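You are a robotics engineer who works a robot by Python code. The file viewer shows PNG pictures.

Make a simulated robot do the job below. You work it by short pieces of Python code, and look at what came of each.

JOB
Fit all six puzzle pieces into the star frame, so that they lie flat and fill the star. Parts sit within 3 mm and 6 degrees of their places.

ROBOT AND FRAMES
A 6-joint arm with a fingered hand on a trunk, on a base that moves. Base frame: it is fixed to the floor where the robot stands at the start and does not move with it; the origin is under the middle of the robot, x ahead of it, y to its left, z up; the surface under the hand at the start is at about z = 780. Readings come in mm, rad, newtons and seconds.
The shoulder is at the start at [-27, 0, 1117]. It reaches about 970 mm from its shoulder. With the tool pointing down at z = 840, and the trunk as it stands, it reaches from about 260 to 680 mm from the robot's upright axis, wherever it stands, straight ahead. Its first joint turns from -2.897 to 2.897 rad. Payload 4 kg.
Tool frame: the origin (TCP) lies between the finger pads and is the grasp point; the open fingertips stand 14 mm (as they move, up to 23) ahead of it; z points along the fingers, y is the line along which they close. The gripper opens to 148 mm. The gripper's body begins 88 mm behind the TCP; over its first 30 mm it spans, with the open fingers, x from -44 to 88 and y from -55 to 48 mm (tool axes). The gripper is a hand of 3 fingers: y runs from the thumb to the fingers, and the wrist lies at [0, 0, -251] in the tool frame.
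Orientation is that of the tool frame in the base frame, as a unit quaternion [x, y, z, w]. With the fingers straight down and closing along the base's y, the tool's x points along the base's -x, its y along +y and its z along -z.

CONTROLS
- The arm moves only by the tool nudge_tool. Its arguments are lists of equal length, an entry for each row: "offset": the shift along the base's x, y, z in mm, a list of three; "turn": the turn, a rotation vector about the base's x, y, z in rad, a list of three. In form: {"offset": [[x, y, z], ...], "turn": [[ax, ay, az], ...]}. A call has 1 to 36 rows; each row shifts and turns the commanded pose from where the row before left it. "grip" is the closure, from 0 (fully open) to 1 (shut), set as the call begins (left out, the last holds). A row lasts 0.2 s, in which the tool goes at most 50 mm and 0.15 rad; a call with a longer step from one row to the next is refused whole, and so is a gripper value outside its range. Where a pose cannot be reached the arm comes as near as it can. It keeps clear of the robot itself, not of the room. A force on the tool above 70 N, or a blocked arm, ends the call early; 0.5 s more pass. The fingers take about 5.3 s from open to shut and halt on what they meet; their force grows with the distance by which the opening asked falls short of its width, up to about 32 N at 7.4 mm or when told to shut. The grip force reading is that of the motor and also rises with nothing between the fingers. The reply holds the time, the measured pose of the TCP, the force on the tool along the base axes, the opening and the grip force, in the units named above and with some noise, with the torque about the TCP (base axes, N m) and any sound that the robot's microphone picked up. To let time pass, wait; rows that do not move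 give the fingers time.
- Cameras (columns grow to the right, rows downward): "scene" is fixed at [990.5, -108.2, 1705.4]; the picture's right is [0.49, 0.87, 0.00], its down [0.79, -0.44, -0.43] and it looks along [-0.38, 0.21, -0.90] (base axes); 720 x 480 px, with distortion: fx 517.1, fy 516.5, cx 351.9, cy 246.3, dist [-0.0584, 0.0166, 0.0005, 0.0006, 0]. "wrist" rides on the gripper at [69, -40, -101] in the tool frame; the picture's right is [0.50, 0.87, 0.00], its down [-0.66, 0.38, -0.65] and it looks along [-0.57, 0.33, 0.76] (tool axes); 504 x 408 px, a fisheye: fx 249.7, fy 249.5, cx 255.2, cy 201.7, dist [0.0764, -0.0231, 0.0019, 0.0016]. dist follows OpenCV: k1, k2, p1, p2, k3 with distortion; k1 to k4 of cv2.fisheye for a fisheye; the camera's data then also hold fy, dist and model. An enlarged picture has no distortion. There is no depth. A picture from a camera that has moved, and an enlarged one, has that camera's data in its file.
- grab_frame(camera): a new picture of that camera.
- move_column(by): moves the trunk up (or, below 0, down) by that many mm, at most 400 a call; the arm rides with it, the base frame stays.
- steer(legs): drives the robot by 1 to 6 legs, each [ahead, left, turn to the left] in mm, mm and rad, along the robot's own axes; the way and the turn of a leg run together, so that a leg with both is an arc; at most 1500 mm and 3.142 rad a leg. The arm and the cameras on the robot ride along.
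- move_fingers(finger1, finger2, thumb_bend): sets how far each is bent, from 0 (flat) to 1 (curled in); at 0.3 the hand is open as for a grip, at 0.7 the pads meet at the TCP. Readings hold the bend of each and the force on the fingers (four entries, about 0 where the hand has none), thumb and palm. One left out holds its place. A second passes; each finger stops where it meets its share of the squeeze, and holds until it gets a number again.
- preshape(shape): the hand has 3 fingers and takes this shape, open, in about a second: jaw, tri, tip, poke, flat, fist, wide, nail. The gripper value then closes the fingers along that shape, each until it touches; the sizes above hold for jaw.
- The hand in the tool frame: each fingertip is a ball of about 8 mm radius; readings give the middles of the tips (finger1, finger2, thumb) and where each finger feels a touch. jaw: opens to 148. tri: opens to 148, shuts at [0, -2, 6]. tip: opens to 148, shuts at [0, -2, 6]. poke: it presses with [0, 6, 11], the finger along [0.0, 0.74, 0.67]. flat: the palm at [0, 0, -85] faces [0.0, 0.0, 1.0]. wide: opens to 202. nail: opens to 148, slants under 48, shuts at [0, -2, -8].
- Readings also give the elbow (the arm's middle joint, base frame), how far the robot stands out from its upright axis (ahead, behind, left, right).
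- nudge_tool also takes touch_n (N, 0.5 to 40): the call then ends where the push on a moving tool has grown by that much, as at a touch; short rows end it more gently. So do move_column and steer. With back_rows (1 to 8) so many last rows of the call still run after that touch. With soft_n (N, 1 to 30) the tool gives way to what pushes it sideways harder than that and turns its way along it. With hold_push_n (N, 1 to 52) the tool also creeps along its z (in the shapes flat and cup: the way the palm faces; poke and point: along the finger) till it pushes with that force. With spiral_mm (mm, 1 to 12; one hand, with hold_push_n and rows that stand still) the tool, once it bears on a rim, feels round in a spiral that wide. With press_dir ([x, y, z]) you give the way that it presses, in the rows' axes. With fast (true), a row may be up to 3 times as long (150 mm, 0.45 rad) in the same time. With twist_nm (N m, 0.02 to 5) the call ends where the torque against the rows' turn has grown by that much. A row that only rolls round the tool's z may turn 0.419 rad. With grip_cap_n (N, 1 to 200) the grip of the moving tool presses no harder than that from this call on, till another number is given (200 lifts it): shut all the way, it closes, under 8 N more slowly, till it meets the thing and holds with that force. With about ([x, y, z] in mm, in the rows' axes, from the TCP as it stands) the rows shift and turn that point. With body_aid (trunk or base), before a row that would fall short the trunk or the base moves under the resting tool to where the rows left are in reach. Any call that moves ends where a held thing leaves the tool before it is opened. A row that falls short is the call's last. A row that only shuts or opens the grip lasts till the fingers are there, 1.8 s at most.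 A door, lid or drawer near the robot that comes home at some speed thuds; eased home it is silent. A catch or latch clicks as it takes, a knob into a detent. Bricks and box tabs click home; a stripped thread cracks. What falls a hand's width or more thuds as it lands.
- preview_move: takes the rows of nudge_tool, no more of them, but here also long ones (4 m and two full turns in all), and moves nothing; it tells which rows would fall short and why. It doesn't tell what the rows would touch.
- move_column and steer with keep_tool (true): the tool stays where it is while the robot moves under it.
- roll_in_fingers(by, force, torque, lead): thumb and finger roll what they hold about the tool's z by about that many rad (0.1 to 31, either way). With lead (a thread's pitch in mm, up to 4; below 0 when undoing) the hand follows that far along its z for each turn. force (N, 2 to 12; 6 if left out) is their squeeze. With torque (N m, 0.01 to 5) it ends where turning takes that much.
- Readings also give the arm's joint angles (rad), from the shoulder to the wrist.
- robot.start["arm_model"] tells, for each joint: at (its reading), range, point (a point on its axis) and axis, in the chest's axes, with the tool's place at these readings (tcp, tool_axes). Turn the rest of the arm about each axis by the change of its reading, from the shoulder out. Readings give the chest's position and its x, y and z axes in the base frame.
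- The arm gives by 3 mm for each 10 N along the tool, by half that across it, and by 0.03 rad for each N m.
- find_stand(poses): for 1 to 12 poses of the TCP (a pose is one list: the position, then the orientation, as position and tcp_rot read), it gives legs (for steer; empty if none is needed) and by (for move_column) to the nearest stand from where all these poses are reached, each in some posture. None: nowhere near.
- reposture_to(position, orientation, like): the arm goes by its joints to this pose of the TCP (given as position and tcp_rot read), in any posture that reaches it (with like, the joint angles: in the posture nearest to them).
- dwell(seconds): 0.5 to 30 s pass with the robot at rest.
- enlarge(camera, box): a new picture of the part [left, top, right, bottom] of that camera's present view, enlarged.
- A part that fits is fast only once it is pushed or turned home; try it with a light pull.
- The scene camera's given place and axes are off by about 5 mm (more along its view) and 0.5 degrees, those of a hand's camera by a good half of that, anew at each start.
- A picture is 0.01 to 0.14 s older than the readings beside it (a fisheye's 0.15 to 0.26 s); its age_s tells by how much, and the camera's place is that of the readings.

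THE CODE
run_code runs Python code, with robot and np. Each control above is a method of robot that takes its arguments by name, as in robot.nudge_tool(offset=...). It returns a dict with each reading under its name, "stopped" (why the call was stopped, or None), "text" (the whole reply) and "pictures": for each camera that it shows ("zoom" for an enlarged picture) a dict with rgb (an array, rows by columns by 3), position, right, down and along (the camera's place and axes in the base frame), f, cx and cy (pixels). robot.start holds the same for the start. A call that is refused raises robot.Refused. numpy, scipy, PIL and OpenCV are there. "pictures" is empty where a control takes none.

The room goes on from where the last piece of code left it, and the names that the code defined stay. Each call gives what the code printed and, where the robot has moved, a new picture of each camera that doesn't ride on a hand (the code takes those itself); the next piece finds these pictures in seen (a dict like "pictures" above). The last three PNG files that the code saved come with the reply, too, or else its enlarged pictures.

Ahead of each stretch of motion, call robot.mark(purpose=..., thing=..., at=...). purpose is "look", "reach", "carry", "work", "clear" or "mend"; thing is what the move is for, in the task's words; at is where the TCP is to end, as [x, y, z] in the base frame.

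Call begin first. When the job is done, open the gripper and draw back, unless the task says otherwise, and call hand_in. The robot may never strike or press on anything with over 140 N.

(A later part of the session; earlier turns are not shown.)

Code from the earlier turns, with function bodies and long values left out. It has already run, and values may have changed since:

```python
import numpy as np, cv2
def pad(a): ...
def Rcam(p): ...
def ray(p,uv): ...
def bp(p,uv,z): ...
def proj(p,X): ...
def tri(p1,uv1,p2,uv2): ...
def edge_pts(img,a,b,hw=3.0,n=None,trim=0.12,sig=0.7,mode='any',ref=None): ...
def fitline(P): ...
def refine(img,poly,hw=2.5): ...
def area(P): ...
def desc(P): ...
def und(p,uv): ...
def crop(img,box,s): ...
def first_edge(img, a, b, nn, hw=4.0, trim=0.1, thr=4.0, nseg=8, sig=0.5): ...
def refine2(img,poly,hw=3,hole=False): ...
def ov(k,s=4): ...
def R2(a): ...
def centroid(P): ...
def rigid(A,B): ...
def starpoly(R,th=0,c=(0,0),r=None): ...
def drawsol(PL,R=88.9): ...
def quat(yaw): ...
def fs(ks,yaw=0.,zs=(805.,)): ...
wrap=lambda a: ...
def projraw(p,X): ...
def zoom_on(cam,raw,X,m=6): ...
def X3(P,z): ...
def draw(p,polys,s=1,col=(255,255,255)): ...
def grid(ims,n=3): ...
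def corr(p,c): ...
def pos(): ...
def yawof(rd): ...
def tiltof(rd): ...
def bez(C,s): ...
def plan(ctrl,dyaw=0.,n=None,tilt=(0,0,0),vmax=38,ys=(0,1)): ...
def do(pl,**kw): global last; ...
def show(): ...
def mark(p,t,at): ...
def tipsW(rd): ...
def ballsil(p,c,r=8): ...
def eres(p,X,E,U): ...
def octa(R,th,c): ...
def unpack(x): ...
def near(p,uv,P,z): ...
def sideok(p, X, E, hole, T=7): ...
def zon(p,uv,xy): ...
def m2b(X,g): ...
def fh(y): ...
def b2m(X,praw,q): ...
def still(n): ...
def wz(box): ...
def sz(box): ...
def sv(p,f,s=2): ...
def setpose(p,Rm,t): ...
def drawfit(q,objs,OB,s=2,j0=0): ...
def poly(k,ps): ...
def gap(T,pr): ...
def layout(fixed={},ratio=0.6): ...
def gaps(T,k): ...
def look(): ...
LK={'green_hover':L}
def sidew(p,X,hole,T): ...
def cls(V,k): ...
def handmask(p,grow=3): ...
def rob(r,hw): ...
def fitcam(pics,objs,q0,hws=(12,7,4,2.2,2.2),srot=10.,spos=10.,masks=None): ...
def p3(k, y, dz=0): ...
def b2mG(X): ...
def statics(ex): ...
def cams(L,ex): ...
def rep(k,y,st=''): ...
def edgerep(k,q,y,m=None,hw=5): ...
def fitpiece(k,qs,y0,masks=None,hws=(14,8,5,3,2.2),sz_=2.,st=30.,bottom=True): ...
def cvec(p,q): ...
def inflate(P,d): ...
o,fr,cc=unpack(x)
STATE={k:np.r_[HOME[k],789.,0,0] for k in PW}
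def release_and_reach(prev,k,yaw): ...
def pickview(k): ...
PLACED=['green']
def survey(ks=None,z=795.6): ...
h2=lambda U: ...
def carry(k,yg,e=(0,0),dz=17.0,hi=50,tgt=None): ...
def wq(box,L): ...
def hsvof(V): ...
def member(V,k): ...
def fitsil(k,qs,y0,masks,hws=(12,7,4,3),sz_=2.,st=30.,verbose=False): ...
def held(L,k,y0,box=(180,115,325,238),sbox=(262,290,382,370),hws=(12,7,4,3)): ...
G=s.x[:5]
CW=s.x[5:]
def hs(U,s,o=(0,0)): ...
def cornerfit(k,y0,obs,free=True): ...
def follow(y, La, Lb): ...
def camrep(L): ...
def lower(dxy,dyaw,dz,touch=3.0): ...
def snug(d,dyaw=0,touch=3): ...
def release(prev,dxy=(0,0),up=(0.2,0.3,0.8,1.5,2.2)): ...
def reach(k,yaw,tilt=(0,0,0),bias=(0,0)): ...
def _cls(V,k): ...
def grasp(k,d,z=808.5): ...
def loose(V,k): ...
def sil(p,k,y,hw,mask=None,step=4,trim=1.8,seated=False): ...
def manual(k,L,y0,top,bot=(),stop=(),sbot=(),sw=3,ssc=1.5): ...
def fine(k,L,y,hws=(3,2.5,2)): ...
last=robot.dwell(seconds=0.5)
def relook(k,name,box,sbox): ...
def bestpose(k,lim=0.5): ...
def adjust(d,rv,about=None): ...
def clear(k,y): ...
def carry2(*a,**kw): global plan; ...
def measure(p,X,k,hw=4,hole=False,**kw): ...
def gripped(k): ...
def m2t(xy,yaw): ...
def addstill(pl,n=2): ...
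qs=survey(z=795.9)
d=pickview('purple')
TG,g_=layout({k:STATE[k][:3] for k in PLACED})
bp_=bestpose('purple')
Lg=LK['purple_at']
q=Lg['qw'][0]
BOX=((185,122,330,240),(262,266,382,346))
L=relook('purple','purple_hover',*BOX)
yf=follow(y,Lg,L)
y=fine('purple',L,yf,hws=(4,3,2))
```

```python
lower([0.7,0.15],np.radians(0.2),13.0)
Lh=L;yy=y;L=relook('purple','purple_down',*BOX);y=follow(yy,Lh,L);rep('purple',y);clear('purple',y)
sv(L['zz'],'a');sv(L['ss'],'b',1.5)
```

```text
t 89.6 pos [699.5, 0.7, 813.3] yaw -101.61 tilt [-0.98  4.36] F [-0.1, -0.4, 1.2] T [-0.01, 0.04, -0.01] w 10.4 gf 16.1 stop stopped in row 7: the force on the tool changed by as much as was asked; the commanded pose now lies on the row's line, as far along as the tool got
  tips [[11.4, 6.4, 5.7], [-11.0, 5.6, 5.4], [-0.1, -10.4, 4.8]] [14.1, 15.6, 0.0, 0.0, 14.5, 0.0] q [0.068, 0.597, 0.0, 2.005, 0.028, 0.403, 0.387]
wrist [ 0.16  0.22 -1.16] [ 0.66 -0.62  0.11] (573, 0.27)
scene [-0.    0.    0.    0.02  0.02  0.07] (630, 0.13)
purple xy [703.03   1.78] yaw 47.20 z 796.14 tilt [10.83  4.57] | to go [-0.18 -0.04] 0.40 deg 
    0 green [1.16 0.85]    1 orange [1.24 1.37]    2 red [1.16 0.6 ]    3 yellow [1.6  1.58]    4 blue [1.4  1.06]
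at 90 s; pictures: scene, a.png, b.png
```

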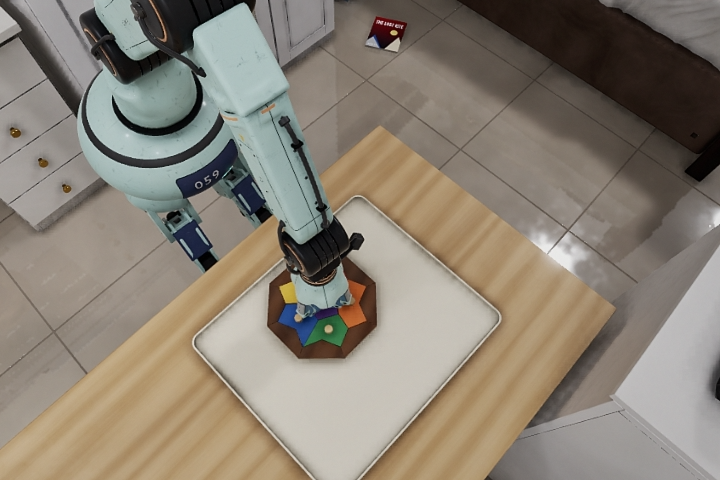

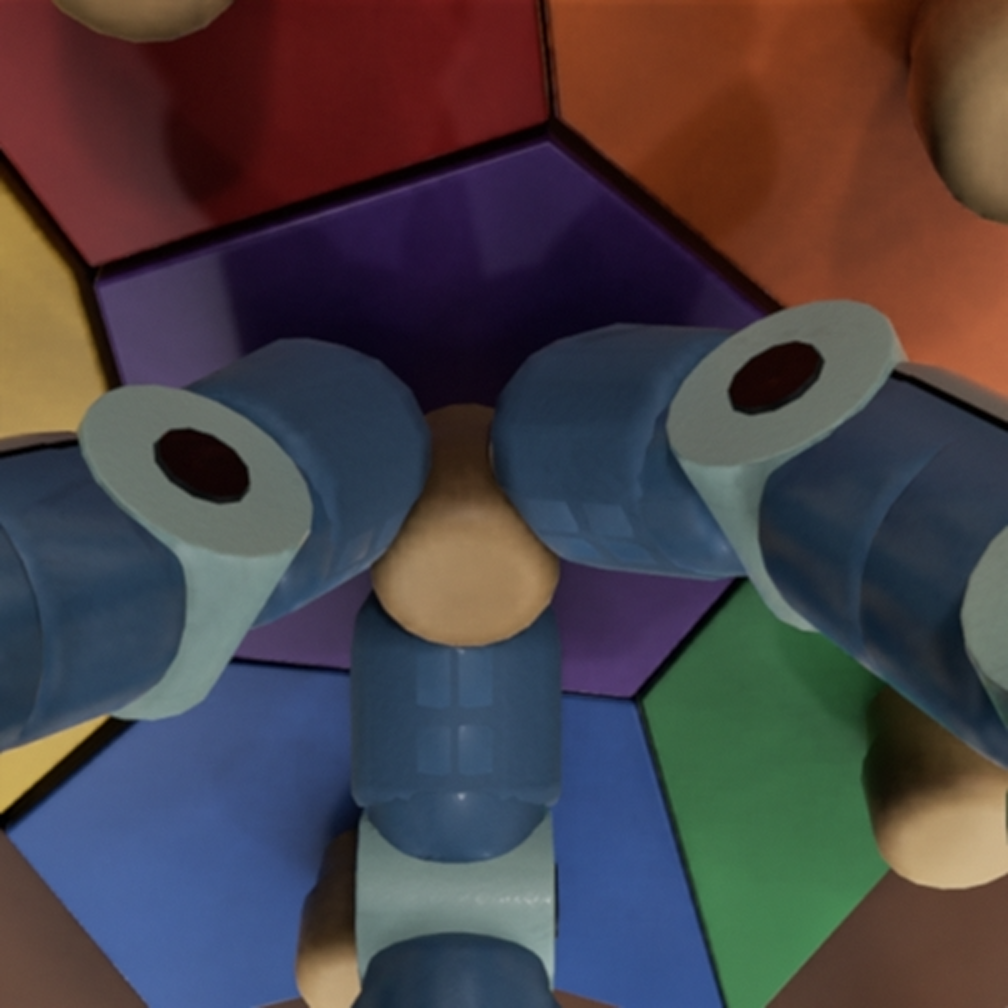

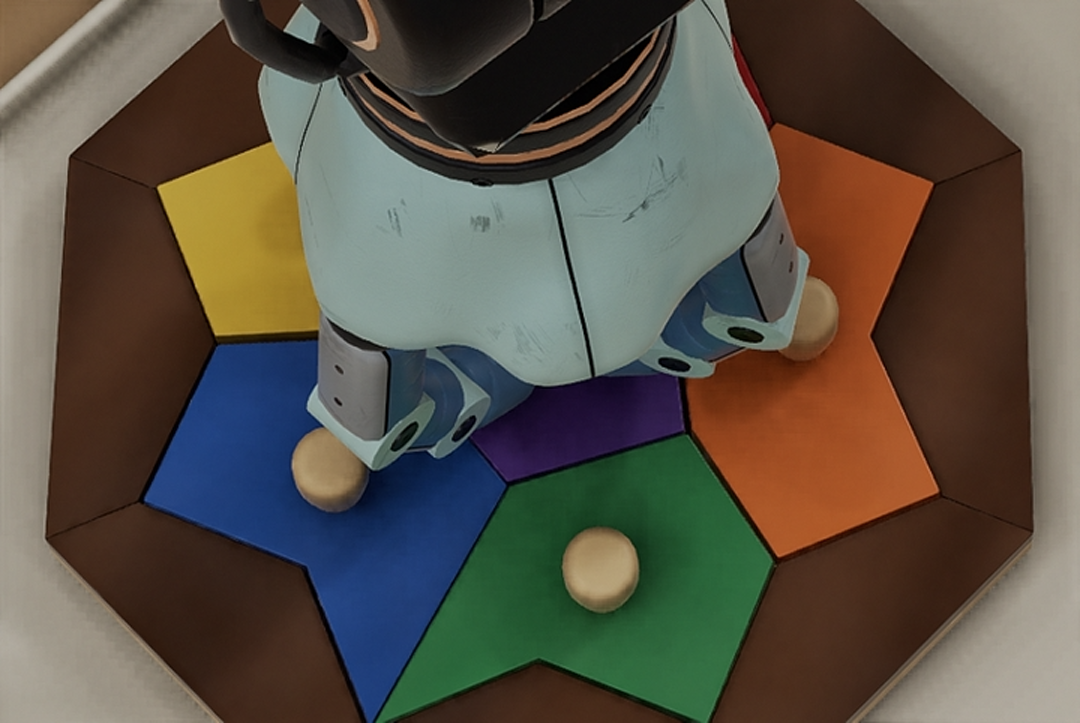

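```python
STATE['purple']=np.r_[y[:3],795.9,0,0];PLACED.append('purple')
release('purple',up=(0,0,0.3,1,2))
assert last['grip_width']>22
p0=pos();t=np.array([655.,45,955]);mark('clear','star puzzle',t)
u=np.linspace(0,1,23);s_=1-(1-u)**2.2;s_[1]*=.6;Q=bez([p0,p0+[0,0,70],t],s_)
do(dict(offset=np.diff(Q,axis=0).tolist(),turn=[[0,0,0]]*22),grip=0.0,grip_cap_n=200)
TG,_=layout(ratio=0.5)
qs=survey(z=795.9)
raw=robot.grab_frame(camera='wrist')['pictures']['wrist'];pw=zoom_on('wrist',corr(raw,CW),o['out'],4);a=corr(pw,CW)
qw,c,OB,st=fitcam([pw],[(o['out'],'frame',False)],setpose(pw,Rcam(a),b2mG(a['position'])),srot=3,spos=2);print(c,st)
for k in PLACED:
    yk,OB,st=fitpiece(k,[qw[0],*qs],STATE[k],hws=(3,2.2),sz_=3,st=50,bottom=False);rep(k,yk,st[:2])
sv(pw,'a',2.4);sv(sz([232,246,412,366]),'b',2)
```

```text
t 91.6 pos [701.0, 2.1, 818.2] yaw -101.52 tilt [-0.98  4.36] F [1.0, 0.1, 0.9] T [0.0, -0.02, 0.03] w 28.2 gf 0.1 stop None
  tips [[18.8, 9.7, 6.0], [-18.3, 9.8, 5.5], [0.5, -21.2, 6.3]] [0.0, 0.1, 0.0, 0.1, 0.1, 0.0] q [0.07, 0.588, 0.0, 2.007, 0.03, 0.41, 0.386]
t 96.3 pos [654.4, 42.1, 953.6] yaw -101.52 tilt [-0.98  4.36] F [0.8, 0.4, -0.7] T [-0.02, -0.01, 0.02] w 147.4 gf 0.0 stop None
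  tips [[70.1, 40.6, 6.0], [-71.0, 41.4, 5.8], [0.4, -82.3, 6.1]] [0.1, 0.0, 0.1, 0.0, 0.0, 0.0] q [-0.054, 0.23, 0.0, 2.1, -0.007, 0.675, 0.541]
scene [ 0.   -0.04  0.1 ] (312, 0.08)
green xy [754.58 -12.5 ] yaw 62.70 z 795.90 tilt [0.02 0.01] | to go [-0.08 -0.11] -0.26 deg (199, 0.08)
blue xy [709.56 -50.43] yaw -131.41 z 795.90 tilt [-0.03 -0.07] | to go [-0.68 -0.27] -0.09 deg (230, 0.24)
yellow xy [651.59 -14.84] yaw -18.47 z 795.90 tilt [-0.08 -0.15] | to go [ 0.47 -0.06] -0.01 deg (239, 0.21)
orange xy [727.6  48.3] yaw -105.77 z 795.90 tilt [0.02 0.01] | to go [ 0.09 -0.35] 0.28 deg (273, 0.37)
red xy [669.45  42.48] yaw 18.07 z 795.90 tilt [-0.15  0.09] | to go [-0.6  -0.42] -0.60 deg (156, 0.53)
purple xy [703.01   1.38] yaw 47.54 z 795.90 tilt [-0.03 -0.02] | to go [-0.06  0.24] -0.05 deg (193, 0.09)
green    0 frame [0.5  0.71]    1 frame [0.3  0.43]    2 orange [1.01 1.33]    3 purple [0.9  0.97]    4 blue [0.39 0.56]    5 frame [0.22 0.29]
blue    0 yellow [1.76 1.83]    1 frame [1.32 1.33]    2 frame [0.17 0.26]    3 frame [0.9  0.93]    4 green [0.56 0.39]    5 purple [0.71 0.8 ]
yellow    0 frame [-0.06  0.03]    1 frame [0.58 0.57]    2 blue [1.83 1.76]    3 purple [1.53 1.29]    4 red [2.27 1.95]    5 frame [0.12 0.04]    6 frame [0.2  0.06]
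orange    0 red [0.74 0.08]    1 purple [1.74 1.51]    2 green [1.33 1.02]    3 frame [0.85 0.63]    4 frame [0.37 0.2 ]    5 frame [0.36 0.2 ]    6 frame [0.33 0.2 ]
red    0 purple [1.03 1.55]    1 orange [0.08 0.73]    2 frame [0.12 0.2 ]    3 frame [0.79 1.19]    4 yellow [1.95 2.28]
purple    0 green [0.97 0.9 ]    1 orange [1.5  1.73]    2 red [1.54 1.01]    3 yellow [1.29 1.53]    4 blue [0.8  0.71]
[ 1.75 -1.55  2.6   0.19 -0.08  0.44] (176, 0.04)
green xy [754.69 -12.39] yaw 62.81 z 795.92 tilt [-19.92  19.9 ] | to go [-0.19 -0.22] -0.36 deg (272, 0.18)
blue xy [709.4  -50.53] yaw -131.30 z 796.22 tilt [  7.83 -25.76] | to go [-0.51 -0.17] -0.20 deg (309, 0.23)
yellow xy [651.76 -14.88] yaw -18.26 z 796.34 tilt [-3.72 -9.51] | to go [ 0.31 -0.02] -0.22 deg (269, 0.16)
orange xy [727.82  48.26] yaw -105.72 z 796.31 tilt [-6.15  1.75] | to go [-0.13 -0.31] 0.23 deg (258, 0.19)
red xy [669.8   42.36] yaw 18.14 z 796.55 tilt [-49.44  35.5 ] | to go [-0.94 -0.31] -0.67 deg (220, 0.31)
purple xy [703.12   1.33] yaw 47.54 z 796.25 tilt [-0.63 -1.17] | to go [-0.18  0.29] -0.05 deg (226, 0.11)
at 96 s; pictures: scene, a.png, b.png
```

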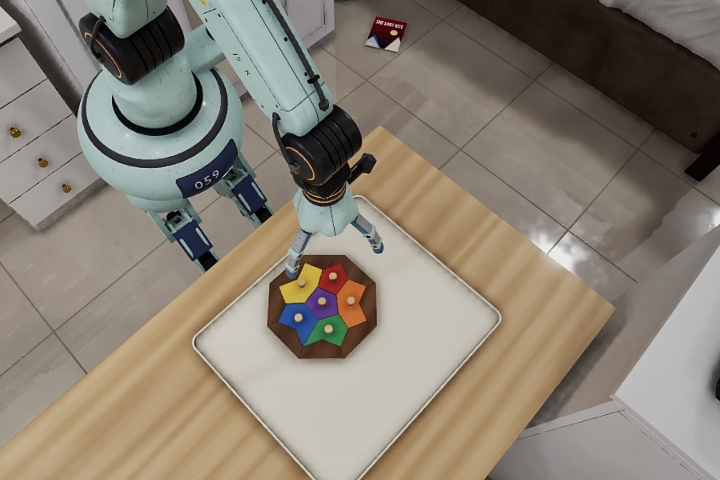

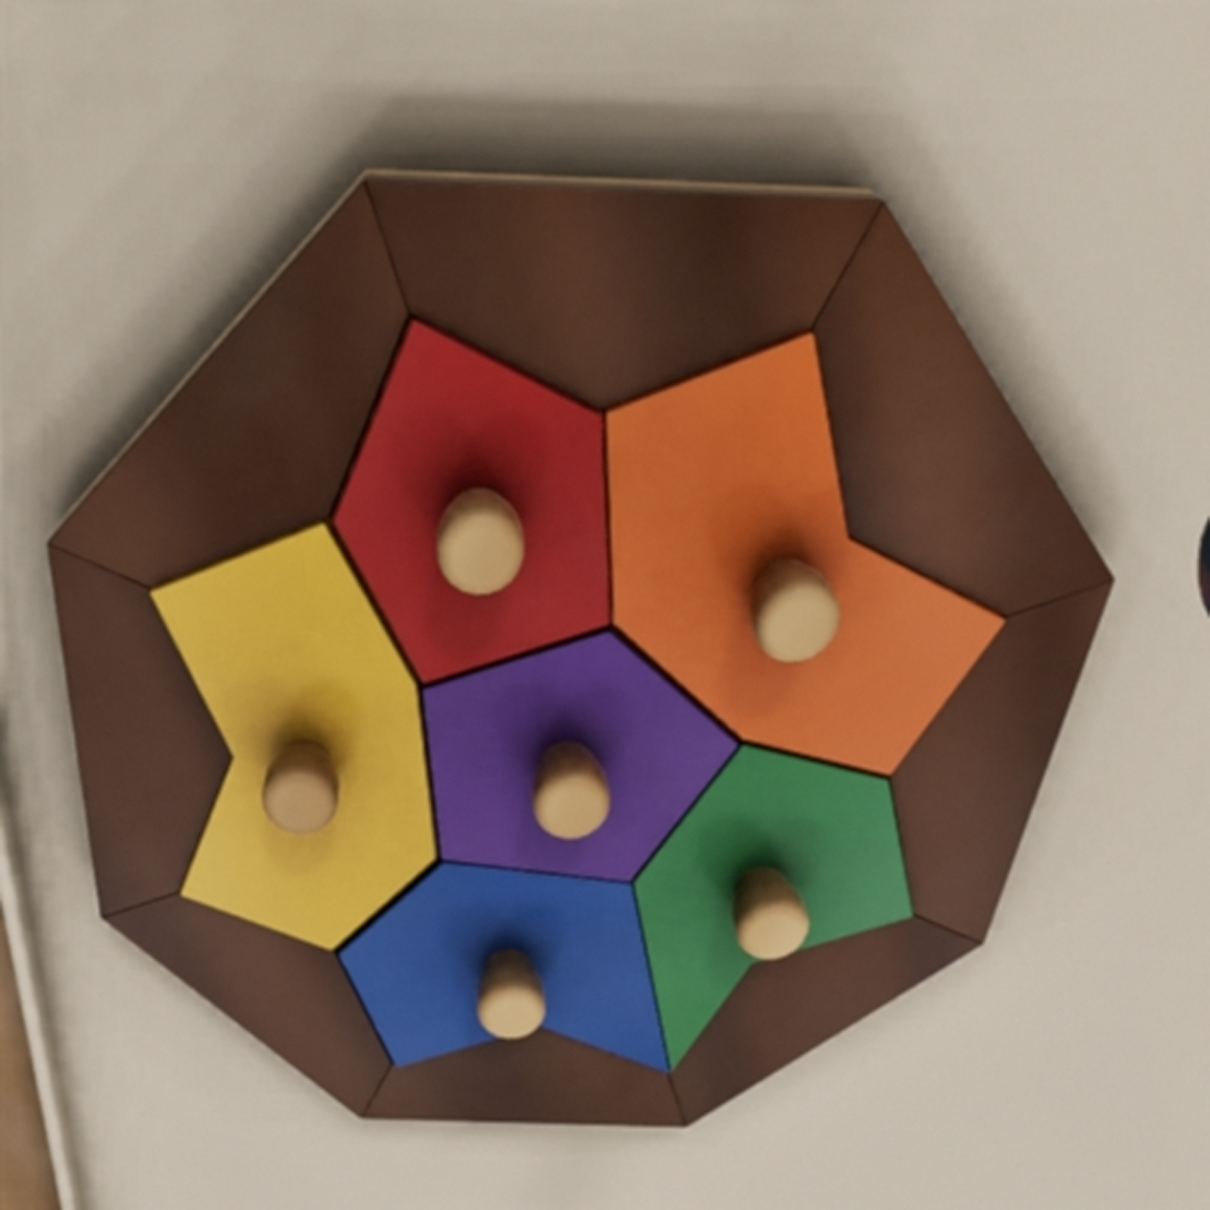

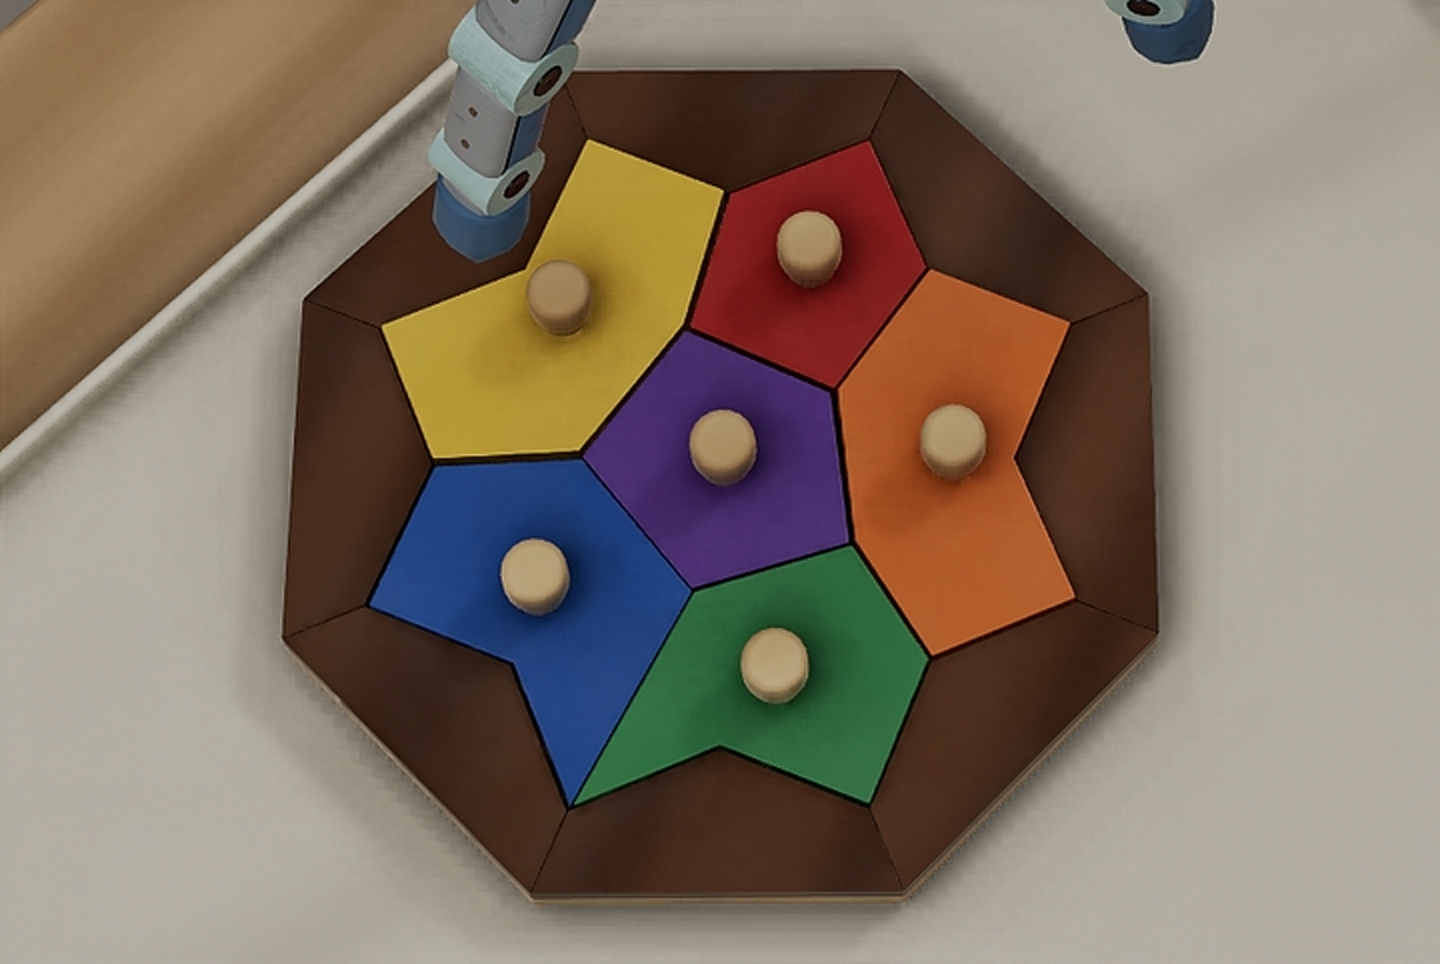

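```python
for k in PLACED:
    X=p3(k,STATE[k]+[0,0,0,.3,0,0]);pz=zoom_on('wrist',setpose(raw,Rcam(qw[0]),qw[0]['position']),X,5);pz=setpose(pz,Rcam(qw[0]),qw[0]['position'])
    s_=qs[0] if k in ('red','yellow','orange','purple') else qs[1]
    A,_=refine(pz['rgb'],proj(pz,X),2.0);Bq,_=refine(s_['rgb'],proj(s_,X),1.25)
    print(k,np.array([tri(pz,a,s_,b)[0][2] for a,b in zip(A,Bq)]))
    if k=='red':sv(pz,'a',2)
```

```text
green [796.6  796.47 796.9  796.5  796.62 796.63]
blue [796.26 796.47 796.62 796.27 796.14 795.8 ]
yellow [796.22 796.27 796.36 796.52 796.47 796.41 796.4 ]
orange [796.26 796.41 796.55 796.44 796.34 796.21 796.24]
red [796.62 796.25 796.8  796.4  796.58]
purple [796.38 796.41 796.5  796.29 796.37]
at 96 s; pictures: a.png
```

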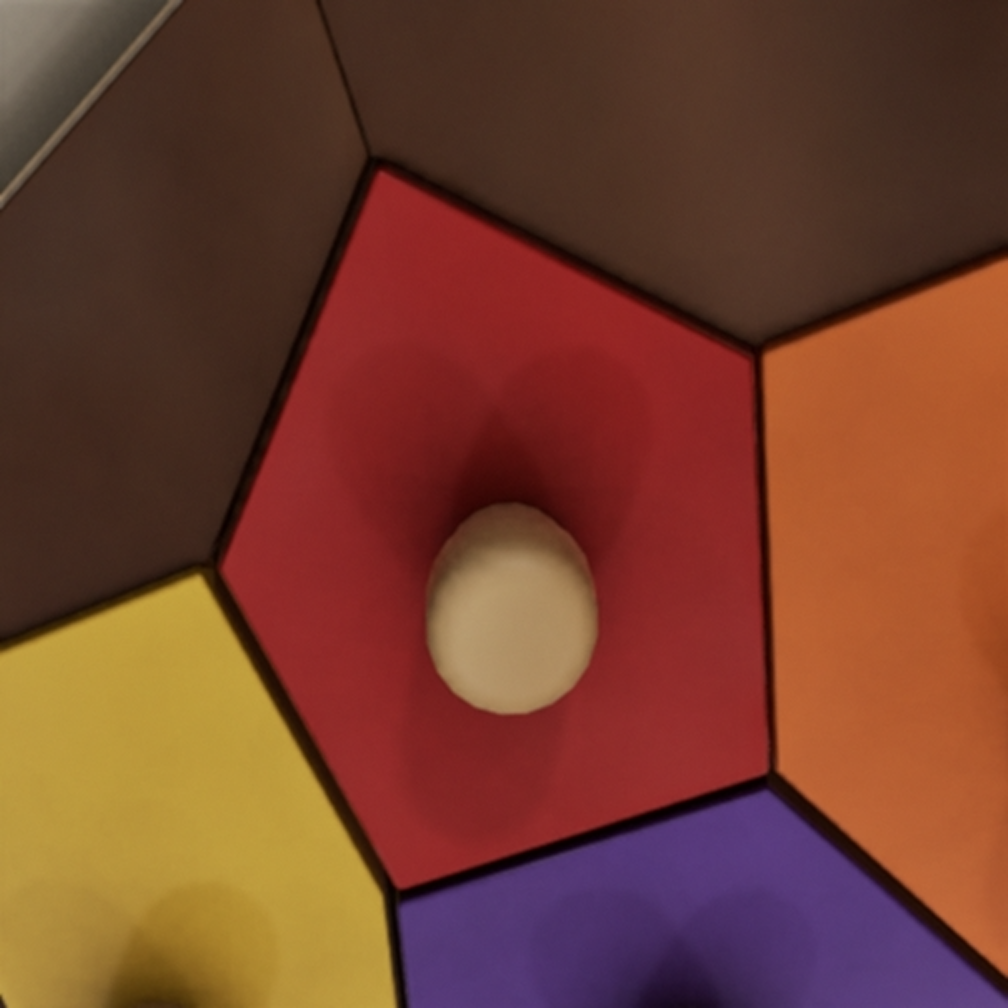

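Request:
hand_in()

```text
Handed in.
```

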